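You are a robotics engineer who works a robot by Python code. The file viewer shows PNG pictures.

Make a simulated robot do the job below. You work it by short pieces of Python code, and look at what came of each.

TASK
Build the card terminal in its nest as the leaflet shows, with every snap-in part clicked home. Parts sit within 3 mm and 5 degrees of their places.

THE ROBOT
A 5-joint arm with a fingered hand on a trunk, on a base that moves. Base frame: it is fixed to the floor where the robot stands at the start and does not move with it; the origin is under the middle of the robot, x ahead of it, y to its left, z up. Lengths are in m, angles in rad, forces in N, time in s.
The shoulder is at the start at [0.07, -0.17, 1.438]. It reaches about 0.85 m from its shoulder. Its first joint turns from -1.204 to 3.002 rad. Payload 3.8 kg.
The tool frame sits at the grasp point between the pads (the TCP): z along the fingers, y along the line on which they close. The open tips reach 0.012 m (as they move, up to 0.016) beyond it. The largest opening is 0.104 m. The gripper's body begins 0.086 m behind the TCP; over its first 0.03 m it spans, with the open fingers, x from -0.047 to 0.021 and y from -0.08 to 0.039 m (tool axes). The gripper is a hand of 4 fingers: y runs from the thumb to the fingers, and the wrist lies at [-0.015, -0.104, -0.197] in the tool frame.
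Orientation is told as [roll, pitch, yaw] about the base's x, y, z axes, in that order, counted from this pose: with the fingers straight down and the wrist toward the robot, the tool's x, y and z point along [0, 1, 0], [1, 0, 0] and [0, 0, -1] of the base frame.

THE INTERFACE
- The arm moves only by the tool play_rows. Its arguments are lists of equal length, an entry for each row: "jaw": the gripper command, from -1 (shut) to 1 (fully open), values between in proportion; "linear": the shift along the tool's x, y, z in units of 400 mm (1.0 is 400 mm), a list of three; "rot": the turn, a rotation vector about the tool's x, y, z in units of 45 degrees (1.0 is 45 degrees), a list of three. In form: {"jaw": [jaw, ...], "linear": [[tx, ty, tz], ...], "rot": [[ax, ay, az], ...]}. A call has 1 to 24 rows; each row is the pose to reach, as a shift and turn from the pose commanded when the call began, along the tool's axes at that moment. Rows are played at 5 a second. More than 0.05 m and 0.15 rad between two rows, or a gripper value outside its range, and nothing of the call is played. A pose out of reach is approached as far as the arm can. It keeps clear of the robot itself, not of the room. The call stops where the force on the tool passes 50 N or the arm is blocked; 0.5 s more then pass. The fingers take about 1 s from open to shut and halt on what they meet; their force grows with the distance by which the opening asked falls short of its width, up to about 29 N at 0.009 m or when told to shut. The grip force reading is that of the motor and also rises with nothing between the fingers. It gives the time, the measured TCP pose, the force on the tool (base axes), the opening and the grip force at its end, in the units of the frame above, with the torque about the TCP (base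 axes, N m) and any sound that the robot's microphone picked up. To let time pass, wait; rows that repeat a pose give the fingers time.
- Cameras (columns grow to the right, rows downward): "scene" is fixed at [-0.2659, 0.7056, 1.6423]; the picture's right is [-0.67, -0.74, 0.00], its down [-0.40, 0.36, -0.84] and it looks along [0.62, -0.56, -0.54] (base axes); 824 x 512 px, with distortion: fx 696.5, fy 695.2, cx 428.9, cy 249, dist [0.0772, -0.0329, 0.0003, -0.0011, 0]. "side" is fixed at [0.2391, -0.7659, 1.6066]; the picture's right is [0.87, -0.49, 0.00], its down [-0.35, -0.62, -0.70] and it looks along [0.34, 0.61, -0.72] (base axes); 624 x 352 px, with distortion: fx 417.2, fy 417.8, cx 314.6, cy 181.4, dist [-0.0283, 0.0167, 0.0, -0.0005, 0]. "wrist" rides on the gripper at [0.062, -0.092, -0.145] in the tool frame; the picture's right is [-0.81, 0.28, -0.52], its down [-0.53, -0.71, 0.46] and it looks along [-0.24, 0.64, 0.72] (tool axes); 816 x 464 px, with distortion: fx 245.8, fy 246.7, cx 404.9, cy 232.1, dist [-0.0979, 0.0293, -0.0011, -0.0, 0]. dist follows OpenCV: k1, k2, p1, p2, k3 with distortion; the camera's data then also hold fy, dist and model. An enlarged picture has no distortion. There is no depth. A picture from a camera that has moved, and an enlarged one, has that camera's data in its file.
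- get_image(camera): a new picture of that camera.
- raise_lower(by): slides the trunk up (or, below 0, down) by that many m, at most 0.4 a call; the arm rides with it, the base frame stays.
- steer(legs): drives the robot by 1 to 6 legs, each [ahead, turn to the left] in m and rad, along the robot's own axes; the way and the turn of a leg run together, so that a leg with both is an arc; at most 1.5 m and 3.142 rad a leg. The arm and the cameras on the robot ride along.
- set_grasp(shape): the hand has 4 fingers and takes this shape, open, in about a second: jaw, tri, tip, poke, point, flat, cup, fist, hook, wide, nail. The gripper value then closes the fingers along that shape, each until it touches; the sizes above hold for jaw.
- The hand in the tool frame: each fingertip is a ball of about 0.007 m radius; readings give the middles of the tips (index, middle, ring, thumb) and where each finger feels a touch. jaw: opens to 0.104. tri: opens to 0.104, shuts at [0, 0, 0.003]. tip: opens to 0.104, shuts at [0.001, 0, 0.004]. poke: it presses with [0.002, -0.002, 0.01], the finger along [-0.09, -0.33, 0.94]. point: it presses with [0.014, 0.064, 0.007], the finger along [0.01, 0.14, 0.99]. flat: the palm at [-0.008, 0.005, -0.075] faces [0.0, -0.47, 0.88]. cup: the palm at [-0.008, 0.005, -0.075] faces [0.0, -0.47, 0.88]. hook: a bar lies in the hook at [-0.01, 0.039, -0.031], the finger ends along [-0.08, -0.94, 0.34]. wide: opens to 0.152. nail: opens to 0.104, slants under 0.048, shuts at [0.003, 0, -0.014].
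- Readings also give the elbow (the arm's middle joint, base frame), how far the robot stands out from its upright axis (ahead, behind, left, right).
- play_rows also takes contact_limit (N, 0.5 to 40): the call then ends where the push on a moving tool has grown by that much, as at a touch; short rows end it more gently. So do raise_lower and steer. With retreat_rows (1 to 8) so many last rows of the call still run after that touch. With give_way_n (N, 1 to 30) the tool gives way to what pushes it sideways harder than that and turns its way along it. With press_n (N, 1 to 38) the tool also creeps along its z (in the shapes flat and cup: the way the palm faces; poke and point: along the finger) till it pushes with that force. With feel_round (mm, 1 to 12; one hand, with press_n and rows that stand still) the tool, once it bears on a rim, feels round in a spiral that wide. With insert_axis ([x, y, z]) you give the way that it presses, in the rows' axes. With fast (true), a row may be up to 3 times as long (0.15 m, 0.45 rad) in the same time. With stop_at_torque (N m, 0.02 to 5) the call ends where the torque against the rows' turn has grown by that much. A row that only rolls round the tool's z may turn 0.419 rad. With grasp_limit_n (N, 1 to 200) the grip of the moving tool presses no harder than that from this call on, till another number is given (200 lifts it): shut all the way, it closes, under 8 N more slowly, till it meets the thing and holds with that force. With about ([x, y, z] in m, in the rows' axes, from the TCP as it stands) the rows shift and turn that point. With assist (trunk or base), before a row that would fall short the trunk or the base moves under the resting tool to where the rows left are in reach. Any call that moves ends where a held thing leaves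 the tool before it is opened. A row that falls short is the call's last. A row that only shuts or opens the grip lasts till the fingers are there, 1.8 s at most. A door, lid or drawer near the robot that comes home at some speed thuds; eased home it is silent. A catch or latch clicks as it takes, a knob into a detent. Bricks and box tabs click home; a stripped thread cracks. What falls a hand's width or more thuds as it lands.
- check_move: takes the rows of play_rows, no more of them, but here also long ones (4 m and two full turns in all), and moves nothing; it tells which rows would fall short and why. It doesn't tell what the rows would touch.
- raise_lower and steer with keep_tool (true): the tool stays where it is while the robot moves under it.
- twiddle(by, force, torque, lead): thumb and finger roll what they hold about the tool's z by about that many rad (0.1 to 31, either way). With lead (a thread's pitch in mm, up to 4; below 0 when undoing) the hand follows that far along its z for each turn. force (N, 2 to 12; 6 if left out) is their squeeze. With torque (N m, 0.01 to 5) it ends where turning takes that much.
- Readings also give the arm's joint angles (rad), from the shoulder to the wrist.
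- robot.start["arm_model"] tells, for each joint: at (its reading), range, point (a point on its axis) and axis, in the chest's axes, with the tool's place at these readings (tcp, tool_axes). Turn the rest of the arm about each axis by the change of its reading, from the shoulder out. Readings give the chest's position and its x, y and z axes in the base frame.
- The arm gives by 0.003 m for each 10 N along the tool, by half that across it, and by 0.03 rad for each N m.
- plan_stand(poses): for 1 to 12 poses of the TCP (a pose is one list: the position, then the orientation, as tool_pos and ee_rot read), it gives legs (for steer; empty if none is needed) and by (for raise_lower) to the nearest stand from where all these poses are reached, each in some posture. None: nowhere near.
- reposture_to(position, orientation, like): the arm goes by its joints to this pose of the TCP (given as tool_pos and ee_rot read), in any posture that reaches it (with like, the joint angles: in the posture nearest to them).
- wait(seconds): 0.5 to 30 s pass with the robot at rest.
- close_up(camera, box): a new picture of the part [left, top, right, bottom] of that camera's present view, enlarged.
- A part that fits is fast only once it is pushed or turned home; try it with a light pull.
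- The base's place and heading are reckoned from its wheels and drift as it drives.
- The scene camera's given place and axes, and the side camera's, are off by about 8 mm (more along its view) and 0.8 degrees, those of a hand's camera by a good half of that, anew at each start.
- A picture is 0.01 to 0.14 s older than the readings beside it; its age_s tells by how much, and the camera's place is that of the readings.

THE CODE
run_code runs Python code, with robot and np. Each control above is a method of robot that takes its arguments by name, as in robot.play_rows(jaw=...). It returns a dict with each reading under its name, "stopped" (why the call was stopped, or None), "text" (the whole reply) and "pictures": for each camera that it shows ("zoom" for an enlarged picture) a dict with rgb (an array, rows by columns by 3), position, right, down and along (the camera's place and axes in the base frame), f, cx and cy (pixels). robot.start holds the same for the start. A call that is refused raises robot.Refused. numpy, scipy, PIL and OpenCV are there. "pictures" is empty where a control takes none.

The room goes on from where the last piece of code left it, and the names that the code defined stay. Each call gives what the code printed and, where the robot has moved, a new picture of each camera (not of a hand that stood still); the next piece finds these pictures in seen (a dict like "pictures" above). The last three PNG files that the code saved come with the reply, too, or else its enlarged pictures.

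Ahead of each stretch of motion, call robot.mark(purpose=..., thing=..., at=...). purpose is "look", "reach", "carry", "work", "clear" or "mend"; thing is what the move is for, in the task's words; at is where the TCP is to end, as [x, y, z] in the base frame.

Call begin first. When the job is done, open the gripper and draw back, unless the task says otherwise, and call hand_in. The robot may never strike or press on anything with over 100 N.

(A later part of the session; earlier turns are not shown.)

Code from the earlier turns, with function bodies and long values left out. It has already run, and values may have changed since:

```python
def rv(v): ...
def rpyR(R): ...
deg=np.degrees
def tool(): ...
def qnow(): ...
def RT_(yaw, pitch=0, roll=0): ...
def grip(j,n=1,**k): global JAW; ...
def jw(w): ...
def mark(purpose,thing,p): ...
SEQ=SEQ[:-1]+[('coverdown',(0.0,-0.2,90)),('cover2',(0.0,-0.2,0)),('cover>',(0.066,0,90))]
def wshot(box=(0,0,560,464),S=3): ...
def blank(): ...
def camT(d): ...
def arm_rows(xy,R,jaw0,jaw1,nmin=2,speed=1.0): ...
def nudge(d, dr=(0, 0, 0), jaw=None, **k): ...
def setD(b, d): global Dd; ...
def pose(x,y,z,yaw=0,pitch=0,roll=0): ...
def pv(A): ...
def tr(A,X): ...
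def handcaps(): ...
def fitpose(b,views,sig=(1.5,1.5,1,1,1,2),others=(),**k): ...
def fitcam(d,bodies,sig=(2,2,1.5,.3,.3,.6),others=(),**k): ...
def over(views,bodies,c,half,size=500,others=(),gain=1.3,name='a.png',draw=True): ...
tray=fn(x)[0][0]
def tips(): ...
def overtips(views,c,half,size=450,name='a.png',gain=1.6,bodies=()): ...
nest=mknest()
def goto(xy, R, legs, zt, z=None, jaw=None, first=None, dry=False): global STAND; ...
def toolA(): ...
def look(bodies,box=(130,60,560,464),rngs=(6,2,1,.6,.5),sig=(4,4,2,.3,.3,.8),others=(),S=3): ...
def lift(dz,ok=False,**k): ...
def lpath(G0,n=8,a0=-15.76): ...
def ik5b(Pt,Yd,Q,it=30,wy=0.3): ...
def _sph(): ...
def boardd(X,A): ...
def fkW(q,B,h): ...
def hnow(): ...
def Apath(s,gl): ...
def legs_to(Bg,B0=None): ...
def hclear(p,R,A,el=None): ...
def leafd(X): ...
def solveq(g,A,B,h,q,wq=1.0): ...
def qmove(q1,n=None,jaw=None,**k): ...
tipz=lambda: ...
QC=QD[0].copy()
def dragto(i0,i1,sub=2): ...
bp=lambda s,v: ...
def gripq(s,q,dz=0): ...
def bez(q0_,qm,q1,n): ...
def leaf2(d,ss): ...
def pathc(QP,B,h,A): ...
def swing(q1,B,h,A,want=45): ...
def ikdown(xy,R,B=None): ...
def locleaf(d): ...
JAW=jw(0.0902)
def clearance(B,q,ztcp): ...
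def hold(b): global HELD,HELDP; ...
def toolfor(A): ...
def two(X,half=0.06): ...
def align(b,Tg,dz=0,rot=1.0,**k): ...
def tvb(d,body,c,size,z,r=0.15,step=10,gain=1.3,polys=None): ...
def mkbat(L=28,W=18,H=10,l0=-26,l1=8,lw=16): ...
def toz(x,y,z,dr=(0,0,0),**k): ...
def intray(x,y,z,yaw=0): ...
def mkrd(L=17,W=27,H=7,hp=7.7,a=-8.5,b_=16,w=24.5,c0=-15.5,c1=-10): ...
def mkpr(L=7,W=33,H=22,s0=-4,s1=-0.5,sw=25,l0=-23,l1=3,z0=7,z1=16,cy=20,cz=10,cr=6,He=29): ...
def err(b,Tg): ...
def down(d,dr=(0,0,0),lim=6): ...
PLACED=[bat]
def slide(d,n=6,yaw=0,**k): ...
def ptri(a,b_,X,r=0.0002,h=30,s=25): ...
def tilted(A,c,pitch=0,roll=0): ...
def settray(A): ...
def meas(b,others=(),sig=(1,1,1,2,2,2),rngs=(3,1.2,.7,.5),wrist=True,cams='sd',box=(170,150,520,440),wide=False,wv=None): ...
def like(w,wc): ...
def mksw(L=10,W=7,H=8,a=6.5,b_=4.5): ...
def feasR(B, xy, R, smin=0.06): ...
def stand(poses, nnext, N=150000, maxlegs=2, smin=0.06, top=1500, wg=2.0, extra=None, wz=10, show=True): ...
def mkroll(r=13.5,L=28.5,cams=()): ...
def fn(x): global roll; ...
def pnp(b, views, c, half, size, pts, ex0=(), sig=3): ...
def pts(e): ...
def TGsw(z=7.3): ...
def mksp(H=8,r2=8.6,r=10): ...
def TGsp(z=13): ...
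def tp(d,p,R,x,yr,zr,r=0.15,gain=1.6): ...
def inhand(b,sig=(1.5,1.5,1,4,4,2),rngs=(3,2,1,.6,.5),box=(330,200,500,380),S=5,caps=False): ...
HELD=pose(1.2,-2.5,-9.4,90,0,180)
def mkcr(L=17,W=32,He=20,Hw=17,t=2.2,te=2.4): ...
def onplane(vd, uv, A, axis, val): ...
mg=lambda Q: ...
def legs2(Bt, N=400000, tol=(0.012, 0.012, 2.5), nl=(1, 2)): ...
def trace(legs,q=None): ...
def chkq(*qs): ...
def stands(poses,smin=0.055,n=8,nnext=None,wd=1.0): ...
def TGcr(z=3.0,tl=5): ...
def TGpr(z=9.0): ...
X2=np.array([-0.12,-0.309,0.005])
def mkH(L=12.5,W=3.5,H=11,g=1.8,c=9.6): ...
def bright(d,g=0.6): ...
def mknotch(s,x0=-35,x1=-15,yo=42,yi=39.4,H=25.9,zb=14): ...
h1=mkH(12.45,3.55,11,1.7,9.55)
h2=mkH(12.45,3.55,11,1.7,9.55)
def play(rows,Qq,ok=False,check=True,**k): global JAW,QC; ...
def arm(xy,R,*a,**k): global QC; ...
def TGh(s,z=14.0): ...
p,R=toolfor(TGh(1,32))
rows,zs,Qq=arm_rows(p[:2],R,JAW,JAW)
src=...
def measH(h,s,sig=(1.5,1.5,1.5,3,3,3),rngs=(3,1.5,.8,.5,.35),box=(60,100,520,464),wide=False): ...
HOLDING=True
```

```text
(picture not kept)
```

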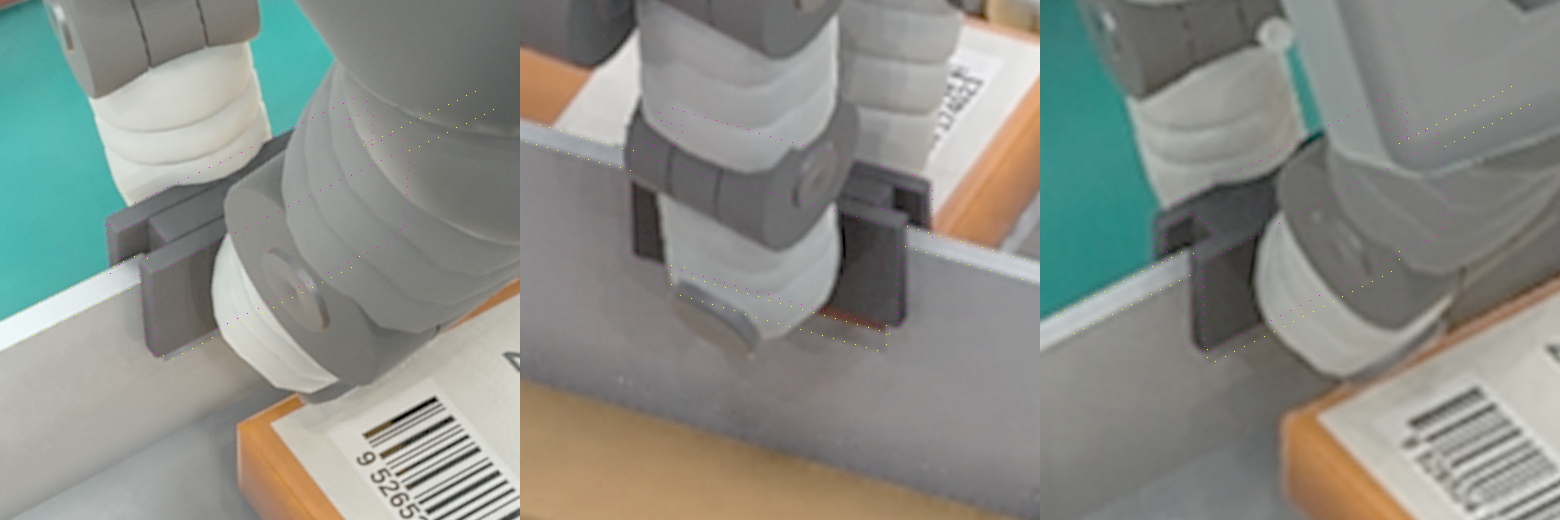

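```python
blank()
mark('clear','first black side piece',tool()[0]+[0,0,0.013])
grip(jw(0.0115),1);hold(None);HOLDING=False
lift(0.0135)
h1.pose=TGh(1,14.3)
mark('work','first black side piece',tool()[0]-[0,0,0.005])
grip(-1,1,grasp_limit_n=9)
print(tr(np.linalg.inv(tray.pose),tips()).round(1))
r=lift(-0.012,ok=True,contact_limit=8)
print(tr(np.linalg.inv(tray.pose),tips()).round(1))
hv=measH(h1,1,sig=(.5,.5,1.5,1,2,1),rngs=(2,1,.5,.35))
```

```text
t=374.7 tcp [-23.7  40.7  38.3] rpy [ 0.52 -6.25 87.24] F [-0.5, -0.6, -0.3] w 0.0119 gf 0.0  {'mean force': [-0.13, -0.26, -0.01]}
t=375.6 tcp [-23.5  40.9  51.2] rpy [ 0.63 -6.36 87.36] F [-0.3, -0.2, -0.2] w 0.0122 gf 0.1  
t=376.8 tcp [-23.5  41.1  51.4] rpy [ 0.63 -6.36 87.36] F [0.6, 0.4, -0.1] w 0.0001 gf 8.5  {'mean force': [-0.02, 0.16, 0.09]}
[[-26.   43.   37.9]
 [-16.9  30.6  90.2]
 [  0.9  26.3  97.8]
 [-24.2  33.9  37. ]]
t=378.6 tcp [-23.3  41.7  45.2] rpy [ 0.52 -6.25 87.36] F [0.7, -1.1, 2.3] w 0.0001 gf 8.6 the force on the tool changed by as much as was asked; the commanded pose is now the measured one 
[[-24.2  47.7  30.4]
 [-14.5  32.4  89.5]
 [  1.2  27.9  95.4]
 [-21.9  36.8  31.5]]
tray [ 0.56  0.56 10.01  0.22  0.04 -0.07]
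fit [((642, 632), 'inl 611', '0.04')] sd [0.04 0.03 0.08 0.06 0.04 0.02]
cam moved [ 0.67  1.14 -0.18  0.36  0.21  0.07]
tcp moved by [ 0.67  1.14 -0.18] turn [0.36 0.21 0.07]
fit [((49, 49), 'inl 46', '0.05'), ((54, 54), 'inl 48', '0.06'), ((51, 48), 'inl 41', '0.07')] sd [0.1  0.1  0.09 0.85 0.56 0.49]
H [-24.01  41.72  24.29  -0.13  -0.48   3.96]
err [  0.57   0.52 -11.69   4.03  -0.52  -0.34]
at 379 s; pictures: scene, wrist, side, z.png, a.png
```

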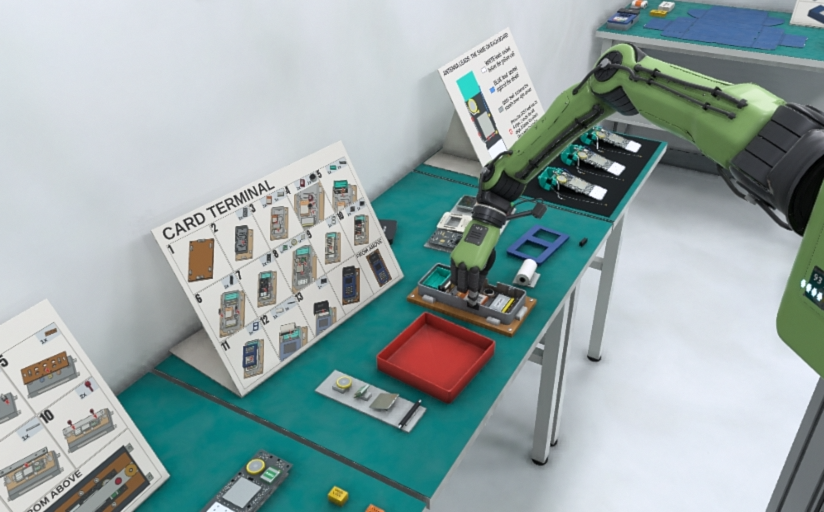

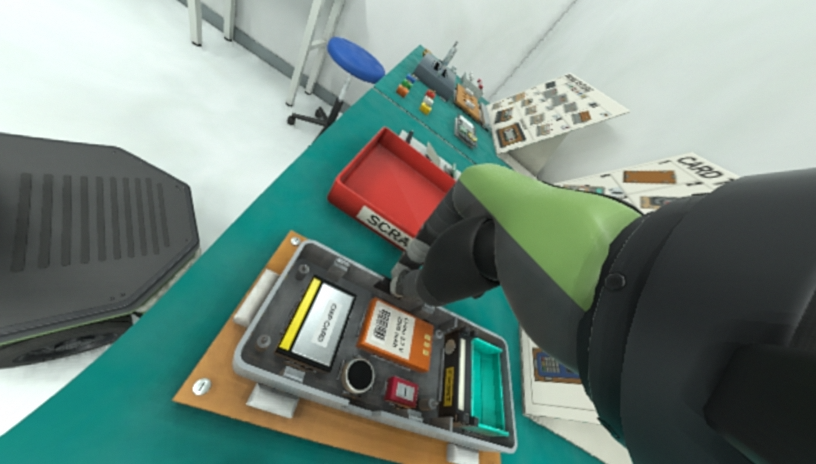

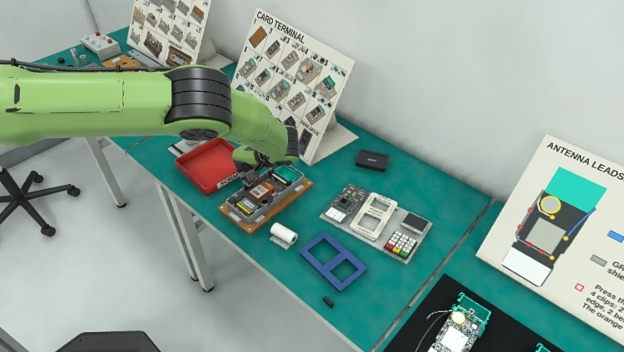

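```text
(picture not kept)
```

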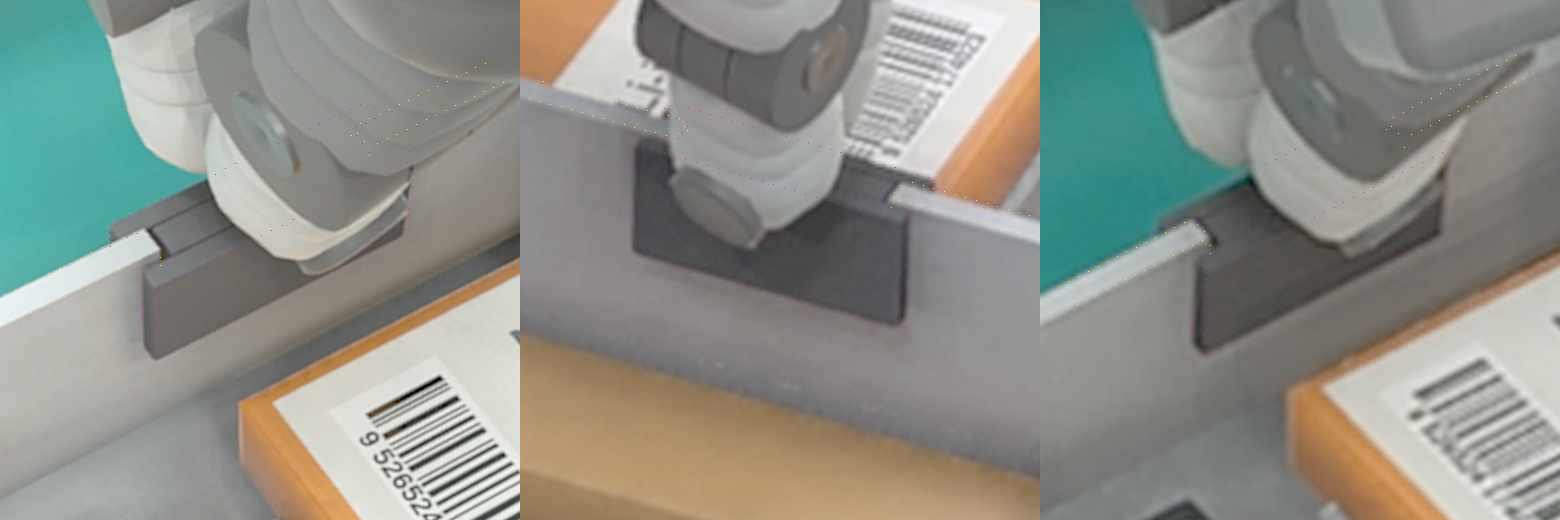

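```python
blank()
nudge([-1.5,2.8,3.5])
print(tr(np.linalg.inv(tray.pose),tips()).round(1))
r=lift(-0.010,ok=True,contact_limit=14)
print(tr(np.linalg.inv(tray.pose),tips()).round(1))
hv=measH(h1,1,sig=(.5,.5,1.5,3,2,1),rngs=(2,1,.5,.35))
```

```text
t=380.7 tcp [-23.1  45.7  46.8] rpy [ 0.63 -6.36 87.43] F [-0.2, -0.7, 0.0] w 0.0001 gf 9.3  
[[-25.3  49.7  33.2]
 [-14.9  35.4  90. ]
 [  1.2  30.6  96.8]
 [-22.2  39.9  32.8]]
t=382.4 tcp [-21.2  45.9  45.8] rpy [ 0.52 -6.25 87.43] F [-0.3, -1.3, 4.4] w 0.0001 gf 9.0 the force on the tool changed by as much as was asked; the commanded pose is now the measured one 
[[-22.3  50.6  31.2]
 [-12.3  36.4  93.1]
 [  3.9  32.2  99.6]
 [-20.1  41.4  32.2]]
tray [ 0.7   0.56 10.05  0.08  0.06 -0.1 ]
fit [((641, 634), 'inl 616', '0.05')] sd [0.04 0.03 0.08 0.06 0.04 0.02]
cam moved [-0.81  0.03 -0.52  0.14  0.15 -0.05]
tcp moved by [-0.81  0.03 -0.52] turn [ 0.14  0.15 -0.05]
fit [((56, 56), 'inl 55', '0.03'), ((48, 44), 'inl 41', '0.08'), ((60, 58), 'inl 44', '0.07')] sd [0.1  0.11 0.1  0.87 0.6  0.47]
H [-23.93  41.7   24.57   0.01  -0.33   0.74]
err [  0.4    0.43 -11.43   0.84  -0.39  -0.08]
at 395 s; pictures: scene, wrist, side, z.png, a.png
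```

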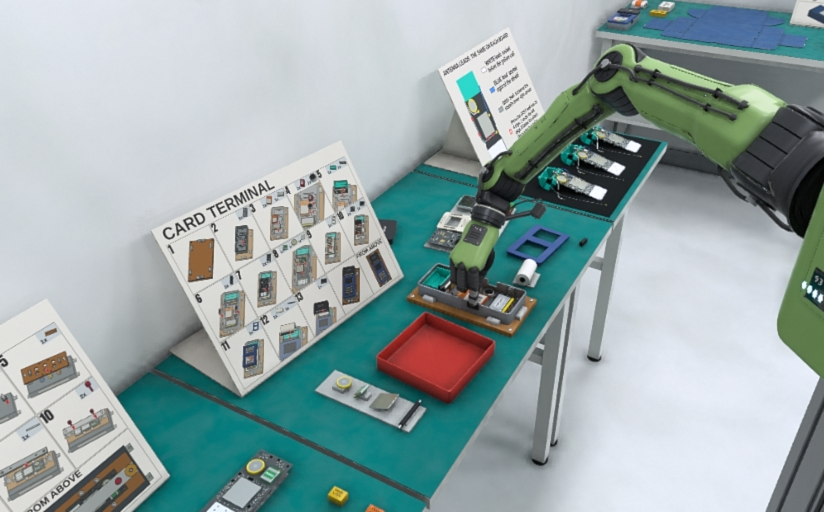

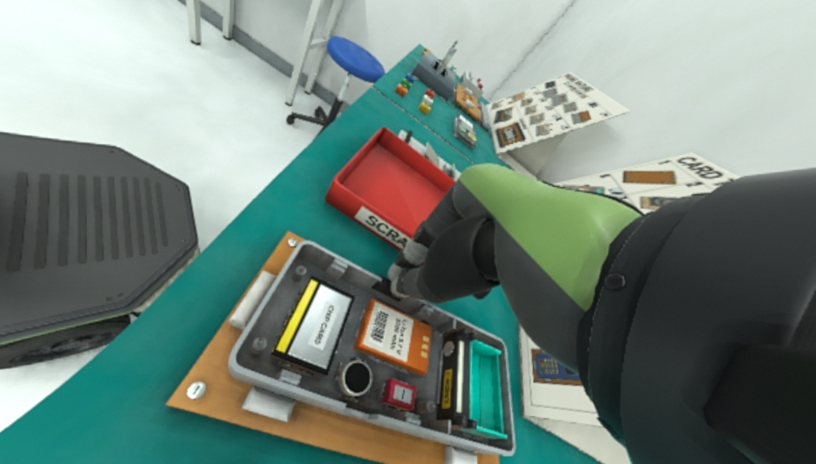

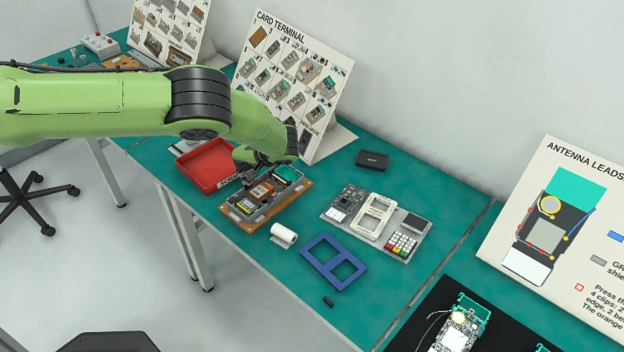

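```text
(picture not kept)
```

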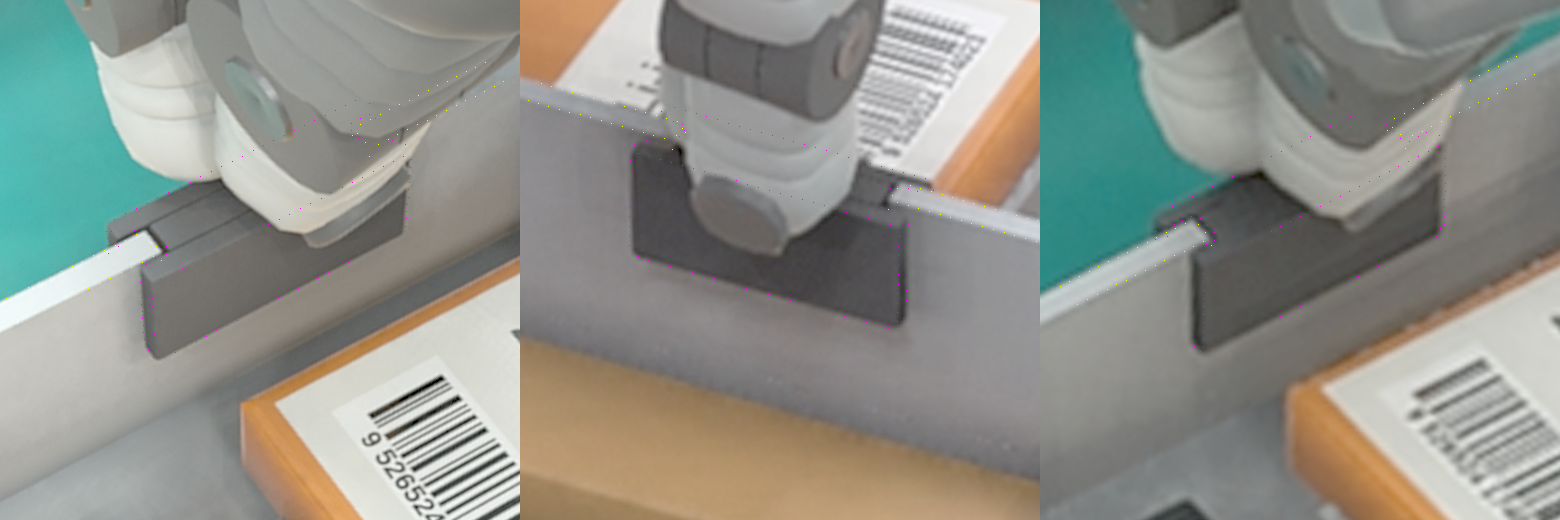

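```python
blank()
h1.pose=intray(-24.7,41,14.5);PLACED.append(h1)
x2=h2.pose[:2,3]/1e3
Rh=rv([0,0,0])@RT_(87.4,0,0);Rh=tool()[1]
S1=stands([(x2,RT_(-7.9)),((-0.0244,-0.0395),Rh)],nnext=18,smin=0.05)
print(SEQ[18:])
```

```text
656 stands
[-0.54  0.24 12.  ] cost 91.3 s 0.092 [-0.48 -0.26]
[-0.54  0.24 16.  ] cost 92.7 s 0.088 [-0.5  -0.32]
[-0.5   0.24 12.  ] cost 92.7 s 0.088 [-0.51 -0.33]
[-0.54  0.24 20.  ] cost 92.7 s 0.083 [-0.52 -0.35]
[-0.5   0.24  8.  ] cost 92.8 s 0.093 [-0.48 -0.28]
[-0.48  0.26 12.  ] cost 92.9 s 0.091 [-0.52 -0.36]
[-0.48  0.26 16.  ] cost 93.0 s 0.085 [-0.54 -0.39]
[-0.52  0.24 20.  ] cost 93.0 s 0.079 [-0.54 -0.38]
[('board', (0.107, -0.168, 7)), ('board>', (-0.035, 0, 0)), ('module', (0.04, 0.315, 90)), ('module>', (0.008, -0.013, 90)), ('coin', (0.077, 0.315, [0, 15, 30, 45, 60, 75, 90])), ('coin>', (0.007, 0.016, [0, 15, 30, 45])), ('shield', (0, 0.315, 90)), ('shield>', (-0.035, 0, 90)), ('mid', (0.125, -0.25, 7)), ('mid>', (-0.02, 0, 0)), ('keypad', (0.095, -0.34, 7)), ('keypad>', (-0.058, 0, 0)), ('disp', (0.173, -0.33, 7)), ('disp>', (0.008, 0, 0)), ('blue', (-0.04, -0.253, -6)), ('blue>', (-0.03, 0, 90)), ('roller', (-0.053, 0.315, 0)), ('roller>', (0.05, 0, 0)), ('roll', (-0.06, -0.122, 97)), ('roll>', (0.076, 0, 90)), ('cover', (0.28, -0.118, 22)), ('coverdown', (0.0, -0.2, 90)), ('cover2', (0.0, -0.2, 0)), ('cover>', (0.066, 0, 90))]
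at 395 s; pictures: z.png
```

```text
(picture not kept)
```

```python
blank()
legs=legs2((-0.54,0.24,12));trace(legs)
mark('reach','second black side piece',np.r_[x2,0.012])
goto(x2,RT_(-7.9),legs,0.07,z=0.05,jaw=jw(0.018),first='drive')
fv=two(X2+[0,0,0.02],0.06);w=wshot((280,200,500,420),5);a=bright(camT(w));a['caps']=handcaps()
b=fitcam(a,[h2],sig=(6,6,1,.05,.05,.5),rngs=(14,5,2,.8,.5));setD(b,w)
t=tr(np.linalg.inv(h2.pose),tips());m=(t[0]+t[3])/2;print(t.round(1),m)
overtips([b]+fv,X2*1e3+[0,0,22],50,size=520,bodies=[h2])
```

```text
[(np.float64(4.5), [[0.097, -0.209], [0.002, -0.349]], array([-0.54,  0.24, 12.  ]))]
hand track [[-0.01, 0.03], [-0.0, 0.02], [0.01, 0.0], [0.01, -0.02], [-0.01, -0.06], [-0.04, -0.11], [-0.07, -0.15], [-0.11, -0.19]]
clear arm-first 0.084 drive-first 0.157 pre 0.084 z end 0.070 rows 12 q [-0.93  1.43  1.3   0.06  1.71] via [ 0.03 -0.06]
base [-0.5483  0.239 ] 11.4 None
t=407.3 tcp [-119.5 -306.1   49.5] rpy [ 0.06  0.34 -7.79] F [0.3, 0.3, -0.2] w 0.0165 gf 0.1  
fit [((70, 68), 'inl 67', '0.04')] sd [0.58 0.52 1.45 0.09 0.09 0.54]
cam moved [5.13 5.17 0.22 0.   0.   0.31]
tcp moved by [5.13 5.17 0.22] turn [0.   0.   0.31]
[[  8.1 -18.   44.5]
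 [ -1.4   0.1  96.1]
 [-17.    2.7 105.6]
 [  7.5  12.   46.8]] [ 7.7923 -3.0056 45.6952]
at 407 s; pictures: scene, wrist, side, z.png, a.png
```

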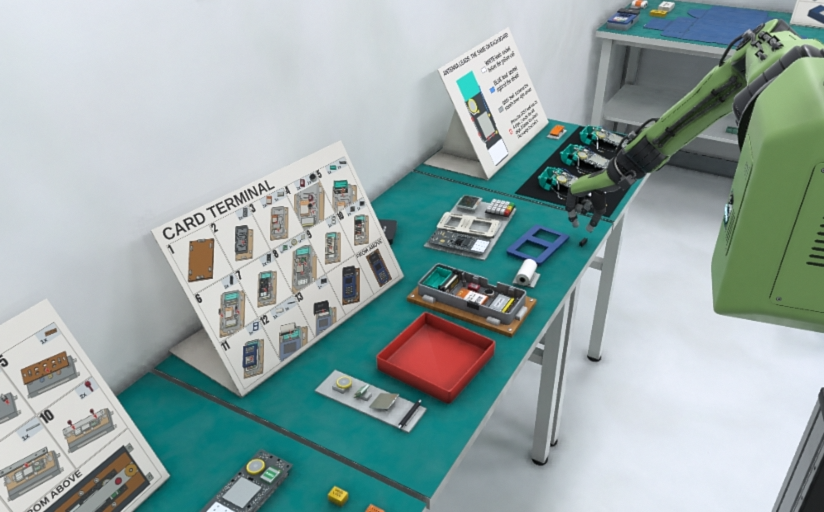

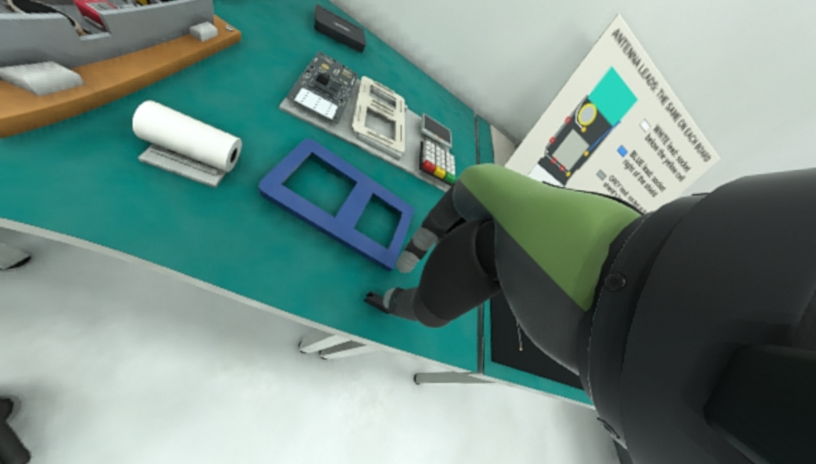

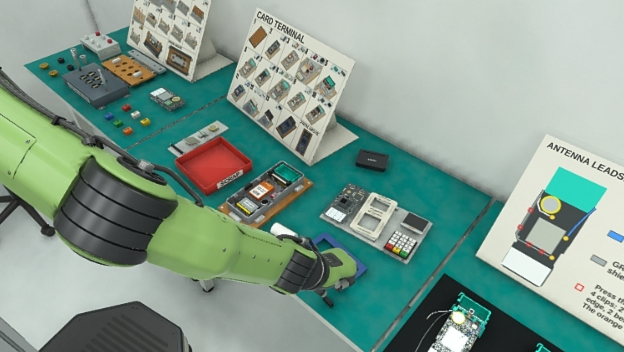

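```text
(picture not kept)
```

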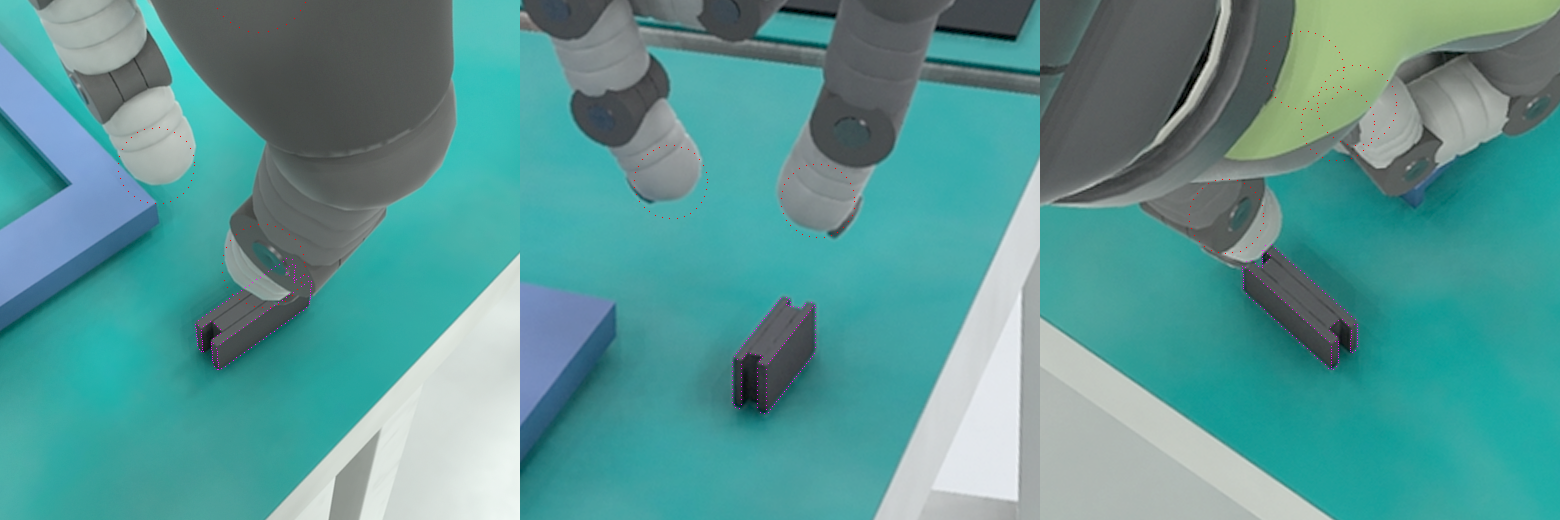

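```python
blank()
wv=look([h2,roll,nest,tray],(0,0,520,380),S=4,sig=(2,2,2,.3,.3,.5),rngs=(3,1.5,.8,.5),others=PLACED);WBL=like(wshot((240,40,470,290),6),wv);WBL['caps']=handcaps()
t=tr(np.linalg.inv(h2.pose),tips());m=(t[0]+t[3])/2;print(m);d=-h2.pose[:3,:3]@[m[0],m[1],0]
nudge([d[0],d[1],25-tool()[0][2]*1e3])
fv=two(X2+[0,0,0.02],0.06);wv=look([h2,roll,nest,tray],(0,0,520,380),S=4,sig=(2,2,2,.3,.3,.5),rngs=(3,1.5,.8,.5),others=PLACED)
t=tr(np.linalg.inv(h2.pose),tips());m=(t[0]+t[3])/2;print(t.round(1),m)
overtips([wv]+fv,X2*1e3+[0,0,14],40,size=520,bodies=[h2])
```

```text
fit [((414, 347), 'inl 314', '0.06')] sd [0.14 0.12 0.29 0.07 0.04 0.03]
cam moved [-0.7  -0.5   1.54 -0.1   0.04  0.14]
tcp moved by [-0.7  -0.5   1.54] turn [-0.1   0.04  0.14]
[ 7.1978 -2.385  47.2399]
t=409.0 tcp [-115.6 -309.5   24.7] rpy [ 0.06  0.34 -7.34] F [0.3, -0.2, 0.2] w 0.0165 gf 0.1  
fit [((225, 201), 'inl 178', '0.05')] sd [0.13 0.09 0.24 0.06 0.05 0.04]
cam moved [ 2.09  0.01 -0.57  0.06 -0.17  0.08]
tcp moved by [ 2.09  0.01 -0.57] turn [ 0.06 -0.17  0.08]
[[ -0.2 -20.   19. ]
 [ -9.8  -1.9  70.5]
 [-25.4   0.6  80. ]
 [ -1.   10.1  21.3]] [-0.5922 -4.9851 20.168 ]
at 409 s; pictures: scene, wrist, side, z.png, a.png
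```

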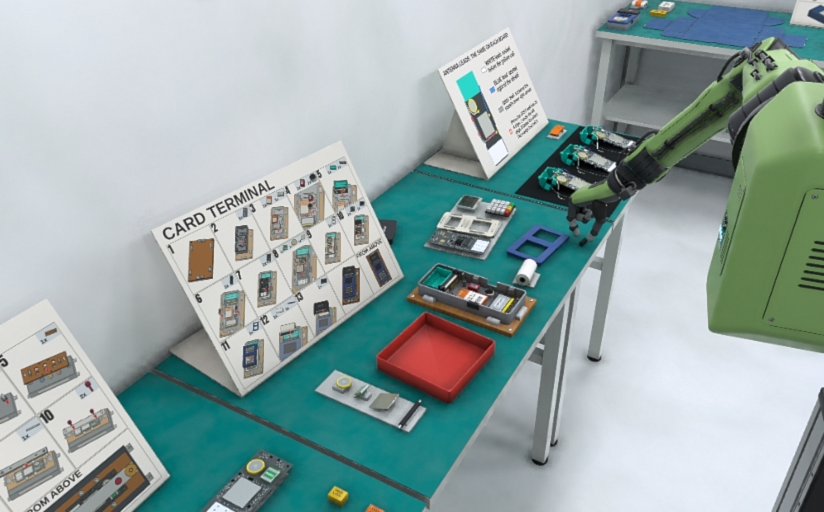

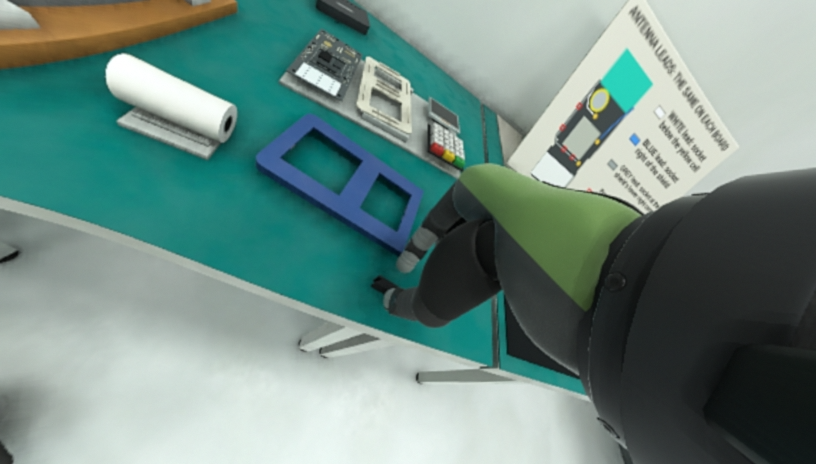

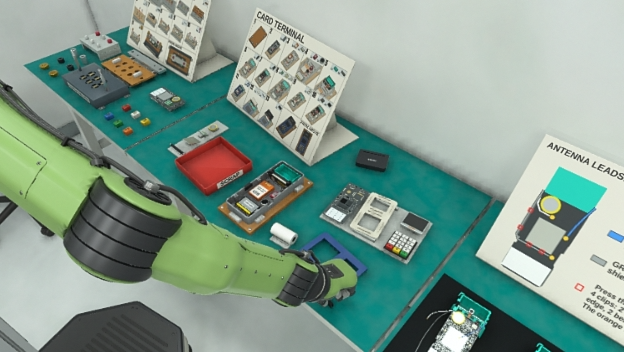

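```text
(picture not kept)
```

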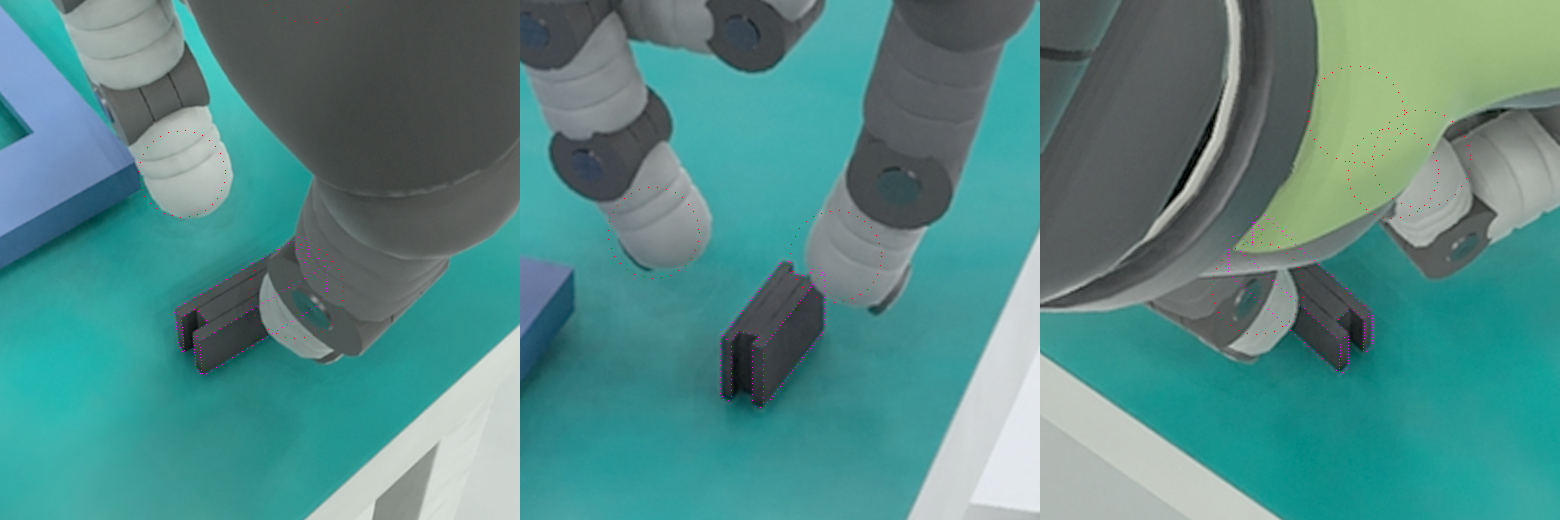

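```python
blank()
print(QC,qnow());QC=qnow()
d=h2.pose[:3,:3]@[0.4,3.6,0]
down([d[0],d[1],-17],lim=2)
fv=two(X2+[0,0,0.01],0.05);wv=look([h2,roll,nest],(0,0,520,380),S=4,sig=(2,2,2,.3,.3,.5),rngs=(3,1.5,.8,.5),others=PLACED)
t=tr(np.linalg.inv(h2.pose),tips());m=(t[0]+t[3])/2;print(t.round(1),m)
overtips([wv]+fv,X2*1e3+[0,0,8],32,size=520,bodies=[h2])
```

```text
[-0.932   1.4413  1.3099  0.0566  1.7164] [-0.932  1.44   1.311  0.056  1.714]
t=411.2 tcp [-118.  -308.8   11.8] rpy [ 0.06  0.4  -7.31] F [0.0, -0.5, 2.1] w 0.0187 gf 0.2 the force on the tool changed by as much as was asked; the commanded pose is now the measured one 
fit [((166, 159), 'inl 147', '0.04')] sd [0.15 0.1  0.25 0.07 0.08 0.06]
cam moved [-0.51 -0.03 -1.46  0.07 -0.19 -0.16]
tcp moved by [-0.51 -0.03 -1.46] turn [ 0.07 -0.19 -0.16]
[[  1.2 -16.8   5. ]
 [ -9.7   3.2  56.7]
 [-25.3   5.7  66.2]
 [ -0.6  16.2   6.1]] [ 0.2997 -0.292   5.56  ]
at 411 s; pictures: scene, wrist, side, z.png, a.png
```

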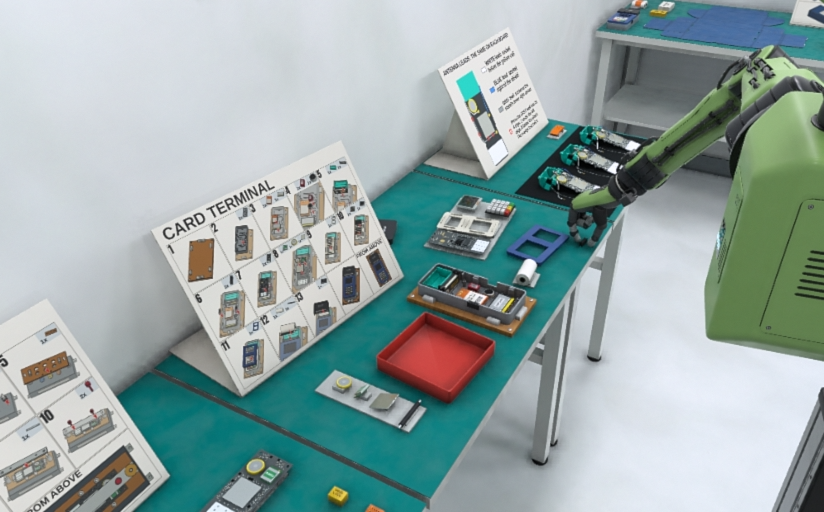

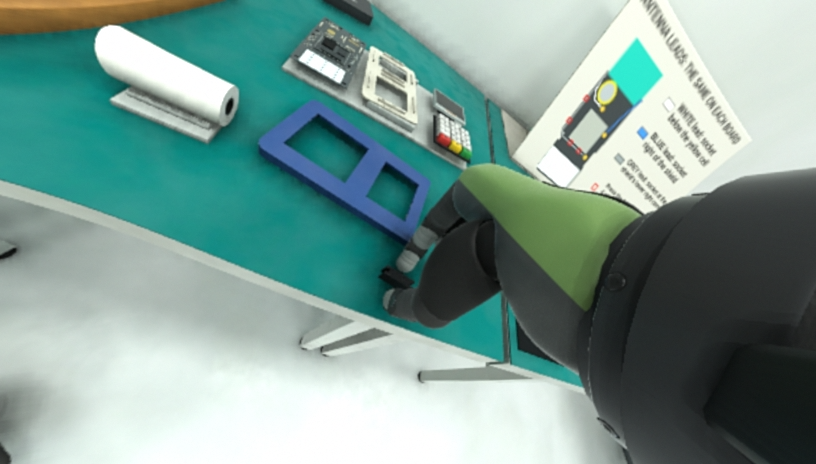

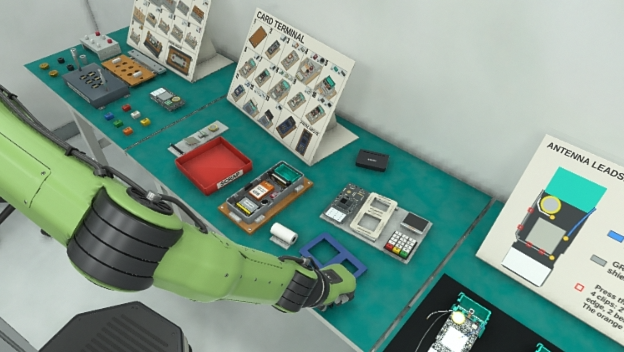

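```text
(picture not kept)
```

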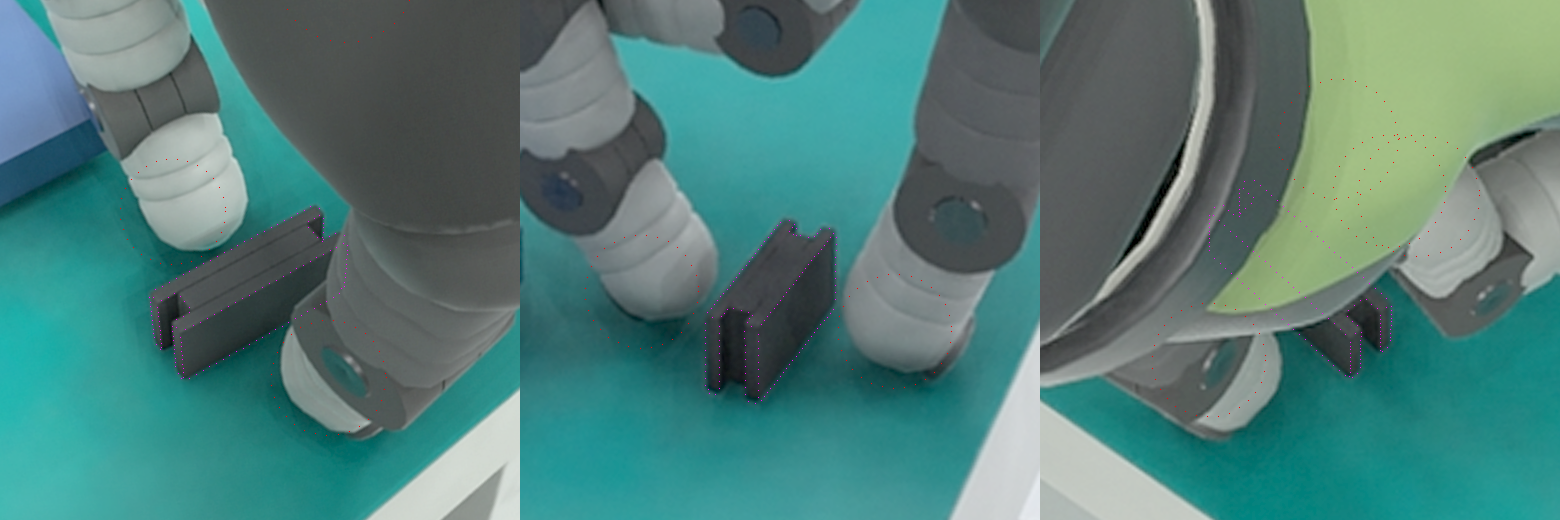

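```python
blank()
h2.pose=h2.pose@pose(0,0,0,180)
grip(-1,1,grasp_limit_n=5);hold(h2);HOLDING=True
mark('carry','second black side piece',np.array([-0.0244,-0.04,0.036]))
lift(0.012)
h2.pose=toolA()@HELD
w=wshot((335,225,465,360),6);a=bright(camT(w));a['caps']=handcaps()
HELD=pose(0.3,-1.7,9.9,177.3,0.2,173.5);h2.pose=toolA()@HELD
fitpose(h2,[a],sig=(1.5,1,1,3,3,3),rngs=(4,2,1,.6,.4),prior=0.3);hold(h2);print(pv(HELD))
over([a],[h2],h2.pose[:3,3]+[0,0,6],22,size=520,gain=2,name='b.png')
p,R=toolfor(TGh(-1,32));print(p,deg(rpyR(R)))
rows,zs,Qq=arm_rows(p[:2],R,JAW,JAW);print(zs.round(3),Qq[-1])
```

```text
t=411.9 tcp [-117.3 -308.2   11.4] rpy [ 0.11  0.23 -7.52] F [1.3, 0.1, 4.6] w 0.0039 gf 0.5  {'mean force': [0.61, -0.11, 2.64]}
t=412.8 tcp [-118.  -309.1   23.4] rpy [ 0.11  0.4  -7.46] F [0.2, -0.9, -0.5] w 0.0 gf 4.6  
fit [((48, 43), 'inl 38', '0.03')] sd [0.96 0.64 1.48 1.62 2.33 1.69]
H [-120.58 -309.39   13.5   -93.27    0.19   -4.73]
[ -0.66  -2.46   9.92 175.8   -0.04 175.66]
[-0.0247 -0.0384  0.0522] [ 0.3253 -4.2237 85.8697]
[0.023 0.024 0.025 0.027 0.031 0.037 0.046 0.057 0.07  0.085 0.102 0.121 0.141 0.161 0.181 0.199 0.211 0.216] [-0.8169  2.1153  1.5153  0.8899  1.1029]
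at 413 s; pictures: scene, wrist, side, z.png, b.png
```

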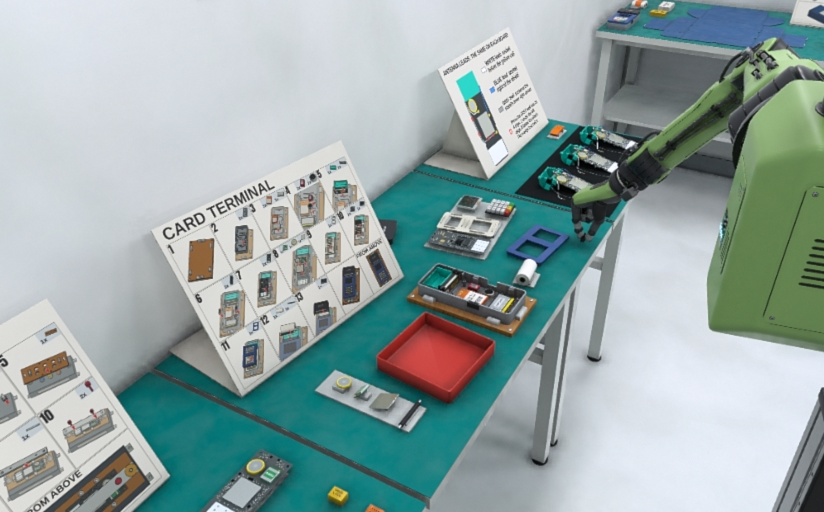

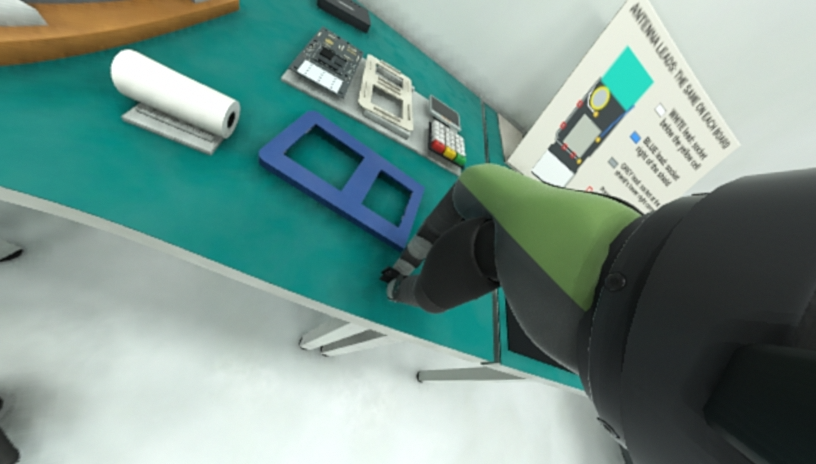

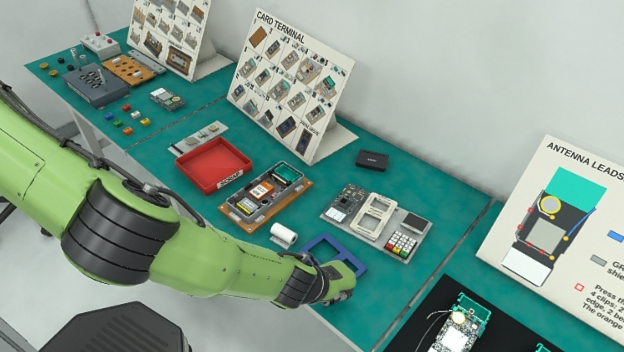

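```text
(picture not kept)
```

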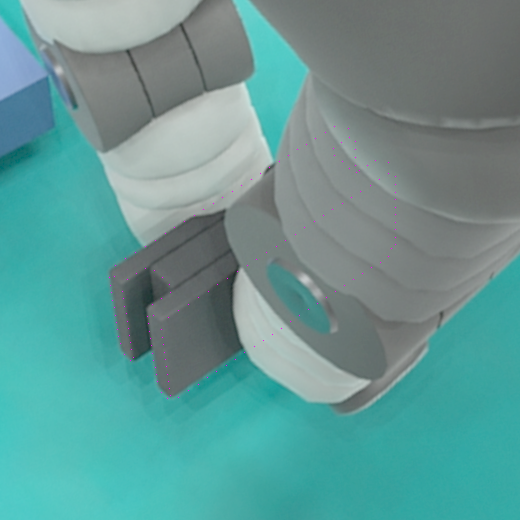

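```python
blank()
arm(p[:2],R,zmin=0.040,z=p[2]+0.003)
hv=measH(h2,-1,sig=(2,2,2,4,4,4),rngs=(5,2.5,1.2,.6,.4),wide=True)
```

```text
t=420.1 tcp [-25.7 -36.8  55. ] rpy [ 0.11 -4.3  85.87] F [0.4, 0.4, 0.1] w 0.0 gf 5.1  
tray [ 0.65  0.41 10.01  0.06  0.06 -0.08]
fit [((614, 604), 'inl 536', '0.03')] sd [0.06 0.06 0.11 0.07 0.06 0.04]
cam moved [-1.47  0.27  2.44  0.09  0.16  0.08]
tcp moved by [-1.47  0.27  2.44] turn [0.09 0.16 0.08]
fit [((54, 53), 'inl 52', '0.04'), ((57, 49), 'inl 41', '0.09'), ((60, 53), 'inl 48', '0.08')] sd [0.13 0.22 0.18 0.95 1.05 0.95]
H [-30.56 -36.14  46.06  -2.99   1.06   1.96]
err [-6.28  4.14  9.97  2.07  0.94 -3.06]
at 420 s; pictures: scene, wrist, side, z.png, a.png
```

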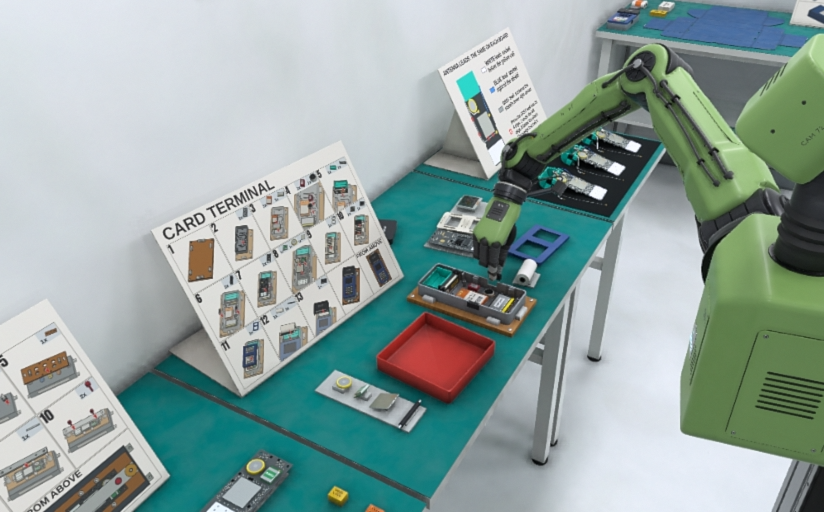

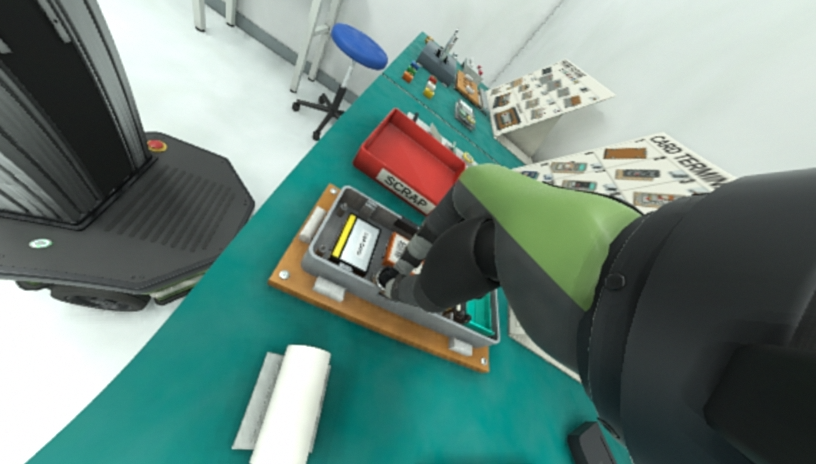

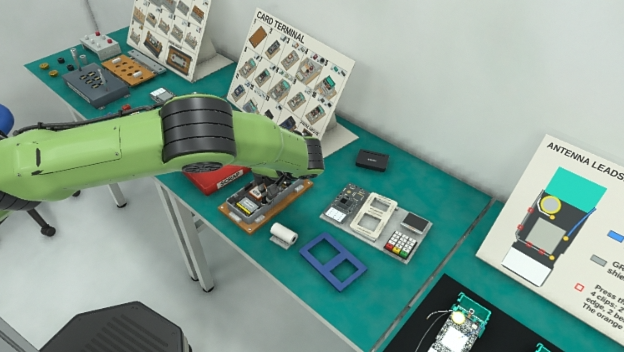

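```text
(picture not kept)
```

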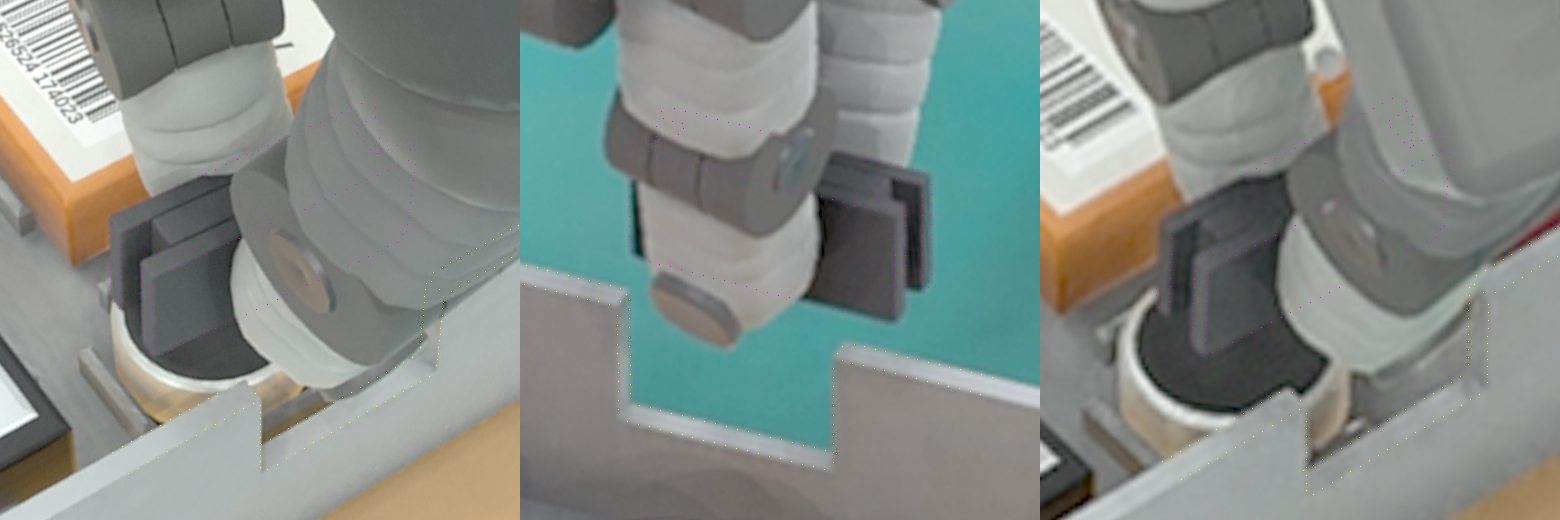

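```python
blank()
align(h2,TGh(-1,26),dz=2.7)
hv=measH(h2,-1,sig=(1.2,1.2,1.5,2,2,2))
```

```text
align by [ 6.1  -3.55 -7.21] [-2.07 -0.94  3.06]
t=421.8 tcp [-21.4 -41.6  50.7] rpy [-1.2  -2.12 89.16] F [0.1, -0.2, -0.2] w 0.0 gf 4.2  
tray [ 0.65  0.42 10.    0.06  0.07 -0.07]
fit [((553, 547), 'inl 514', '0.03')] sd [0.07 0.06 0.11 0.07 0.06 0.04]
cam moved [ 0.15 -1.28 -1.39  0.06  0.23 -0.02]
tcp moved by [ 0.15 -1.28 -1.39] turn [ 0.06  0.23 -0.02]
fit [((56, 53), 'inl 53', '0.04'), ((53, 49), 'inl 40', '0.12'), ((54, 49), 'inl 45', '0.08')] sd [0.13 0.24 0.19 1.03 1.03 0.98]
H [-24.59 -40.74  38.89   0.61  -0.48  -0.78]
err [-0.32 -0.46  2.8  -0.7  -0.55  0.54]
at 422 s; pictures: scene, wrist, side, z.png, a.png
```

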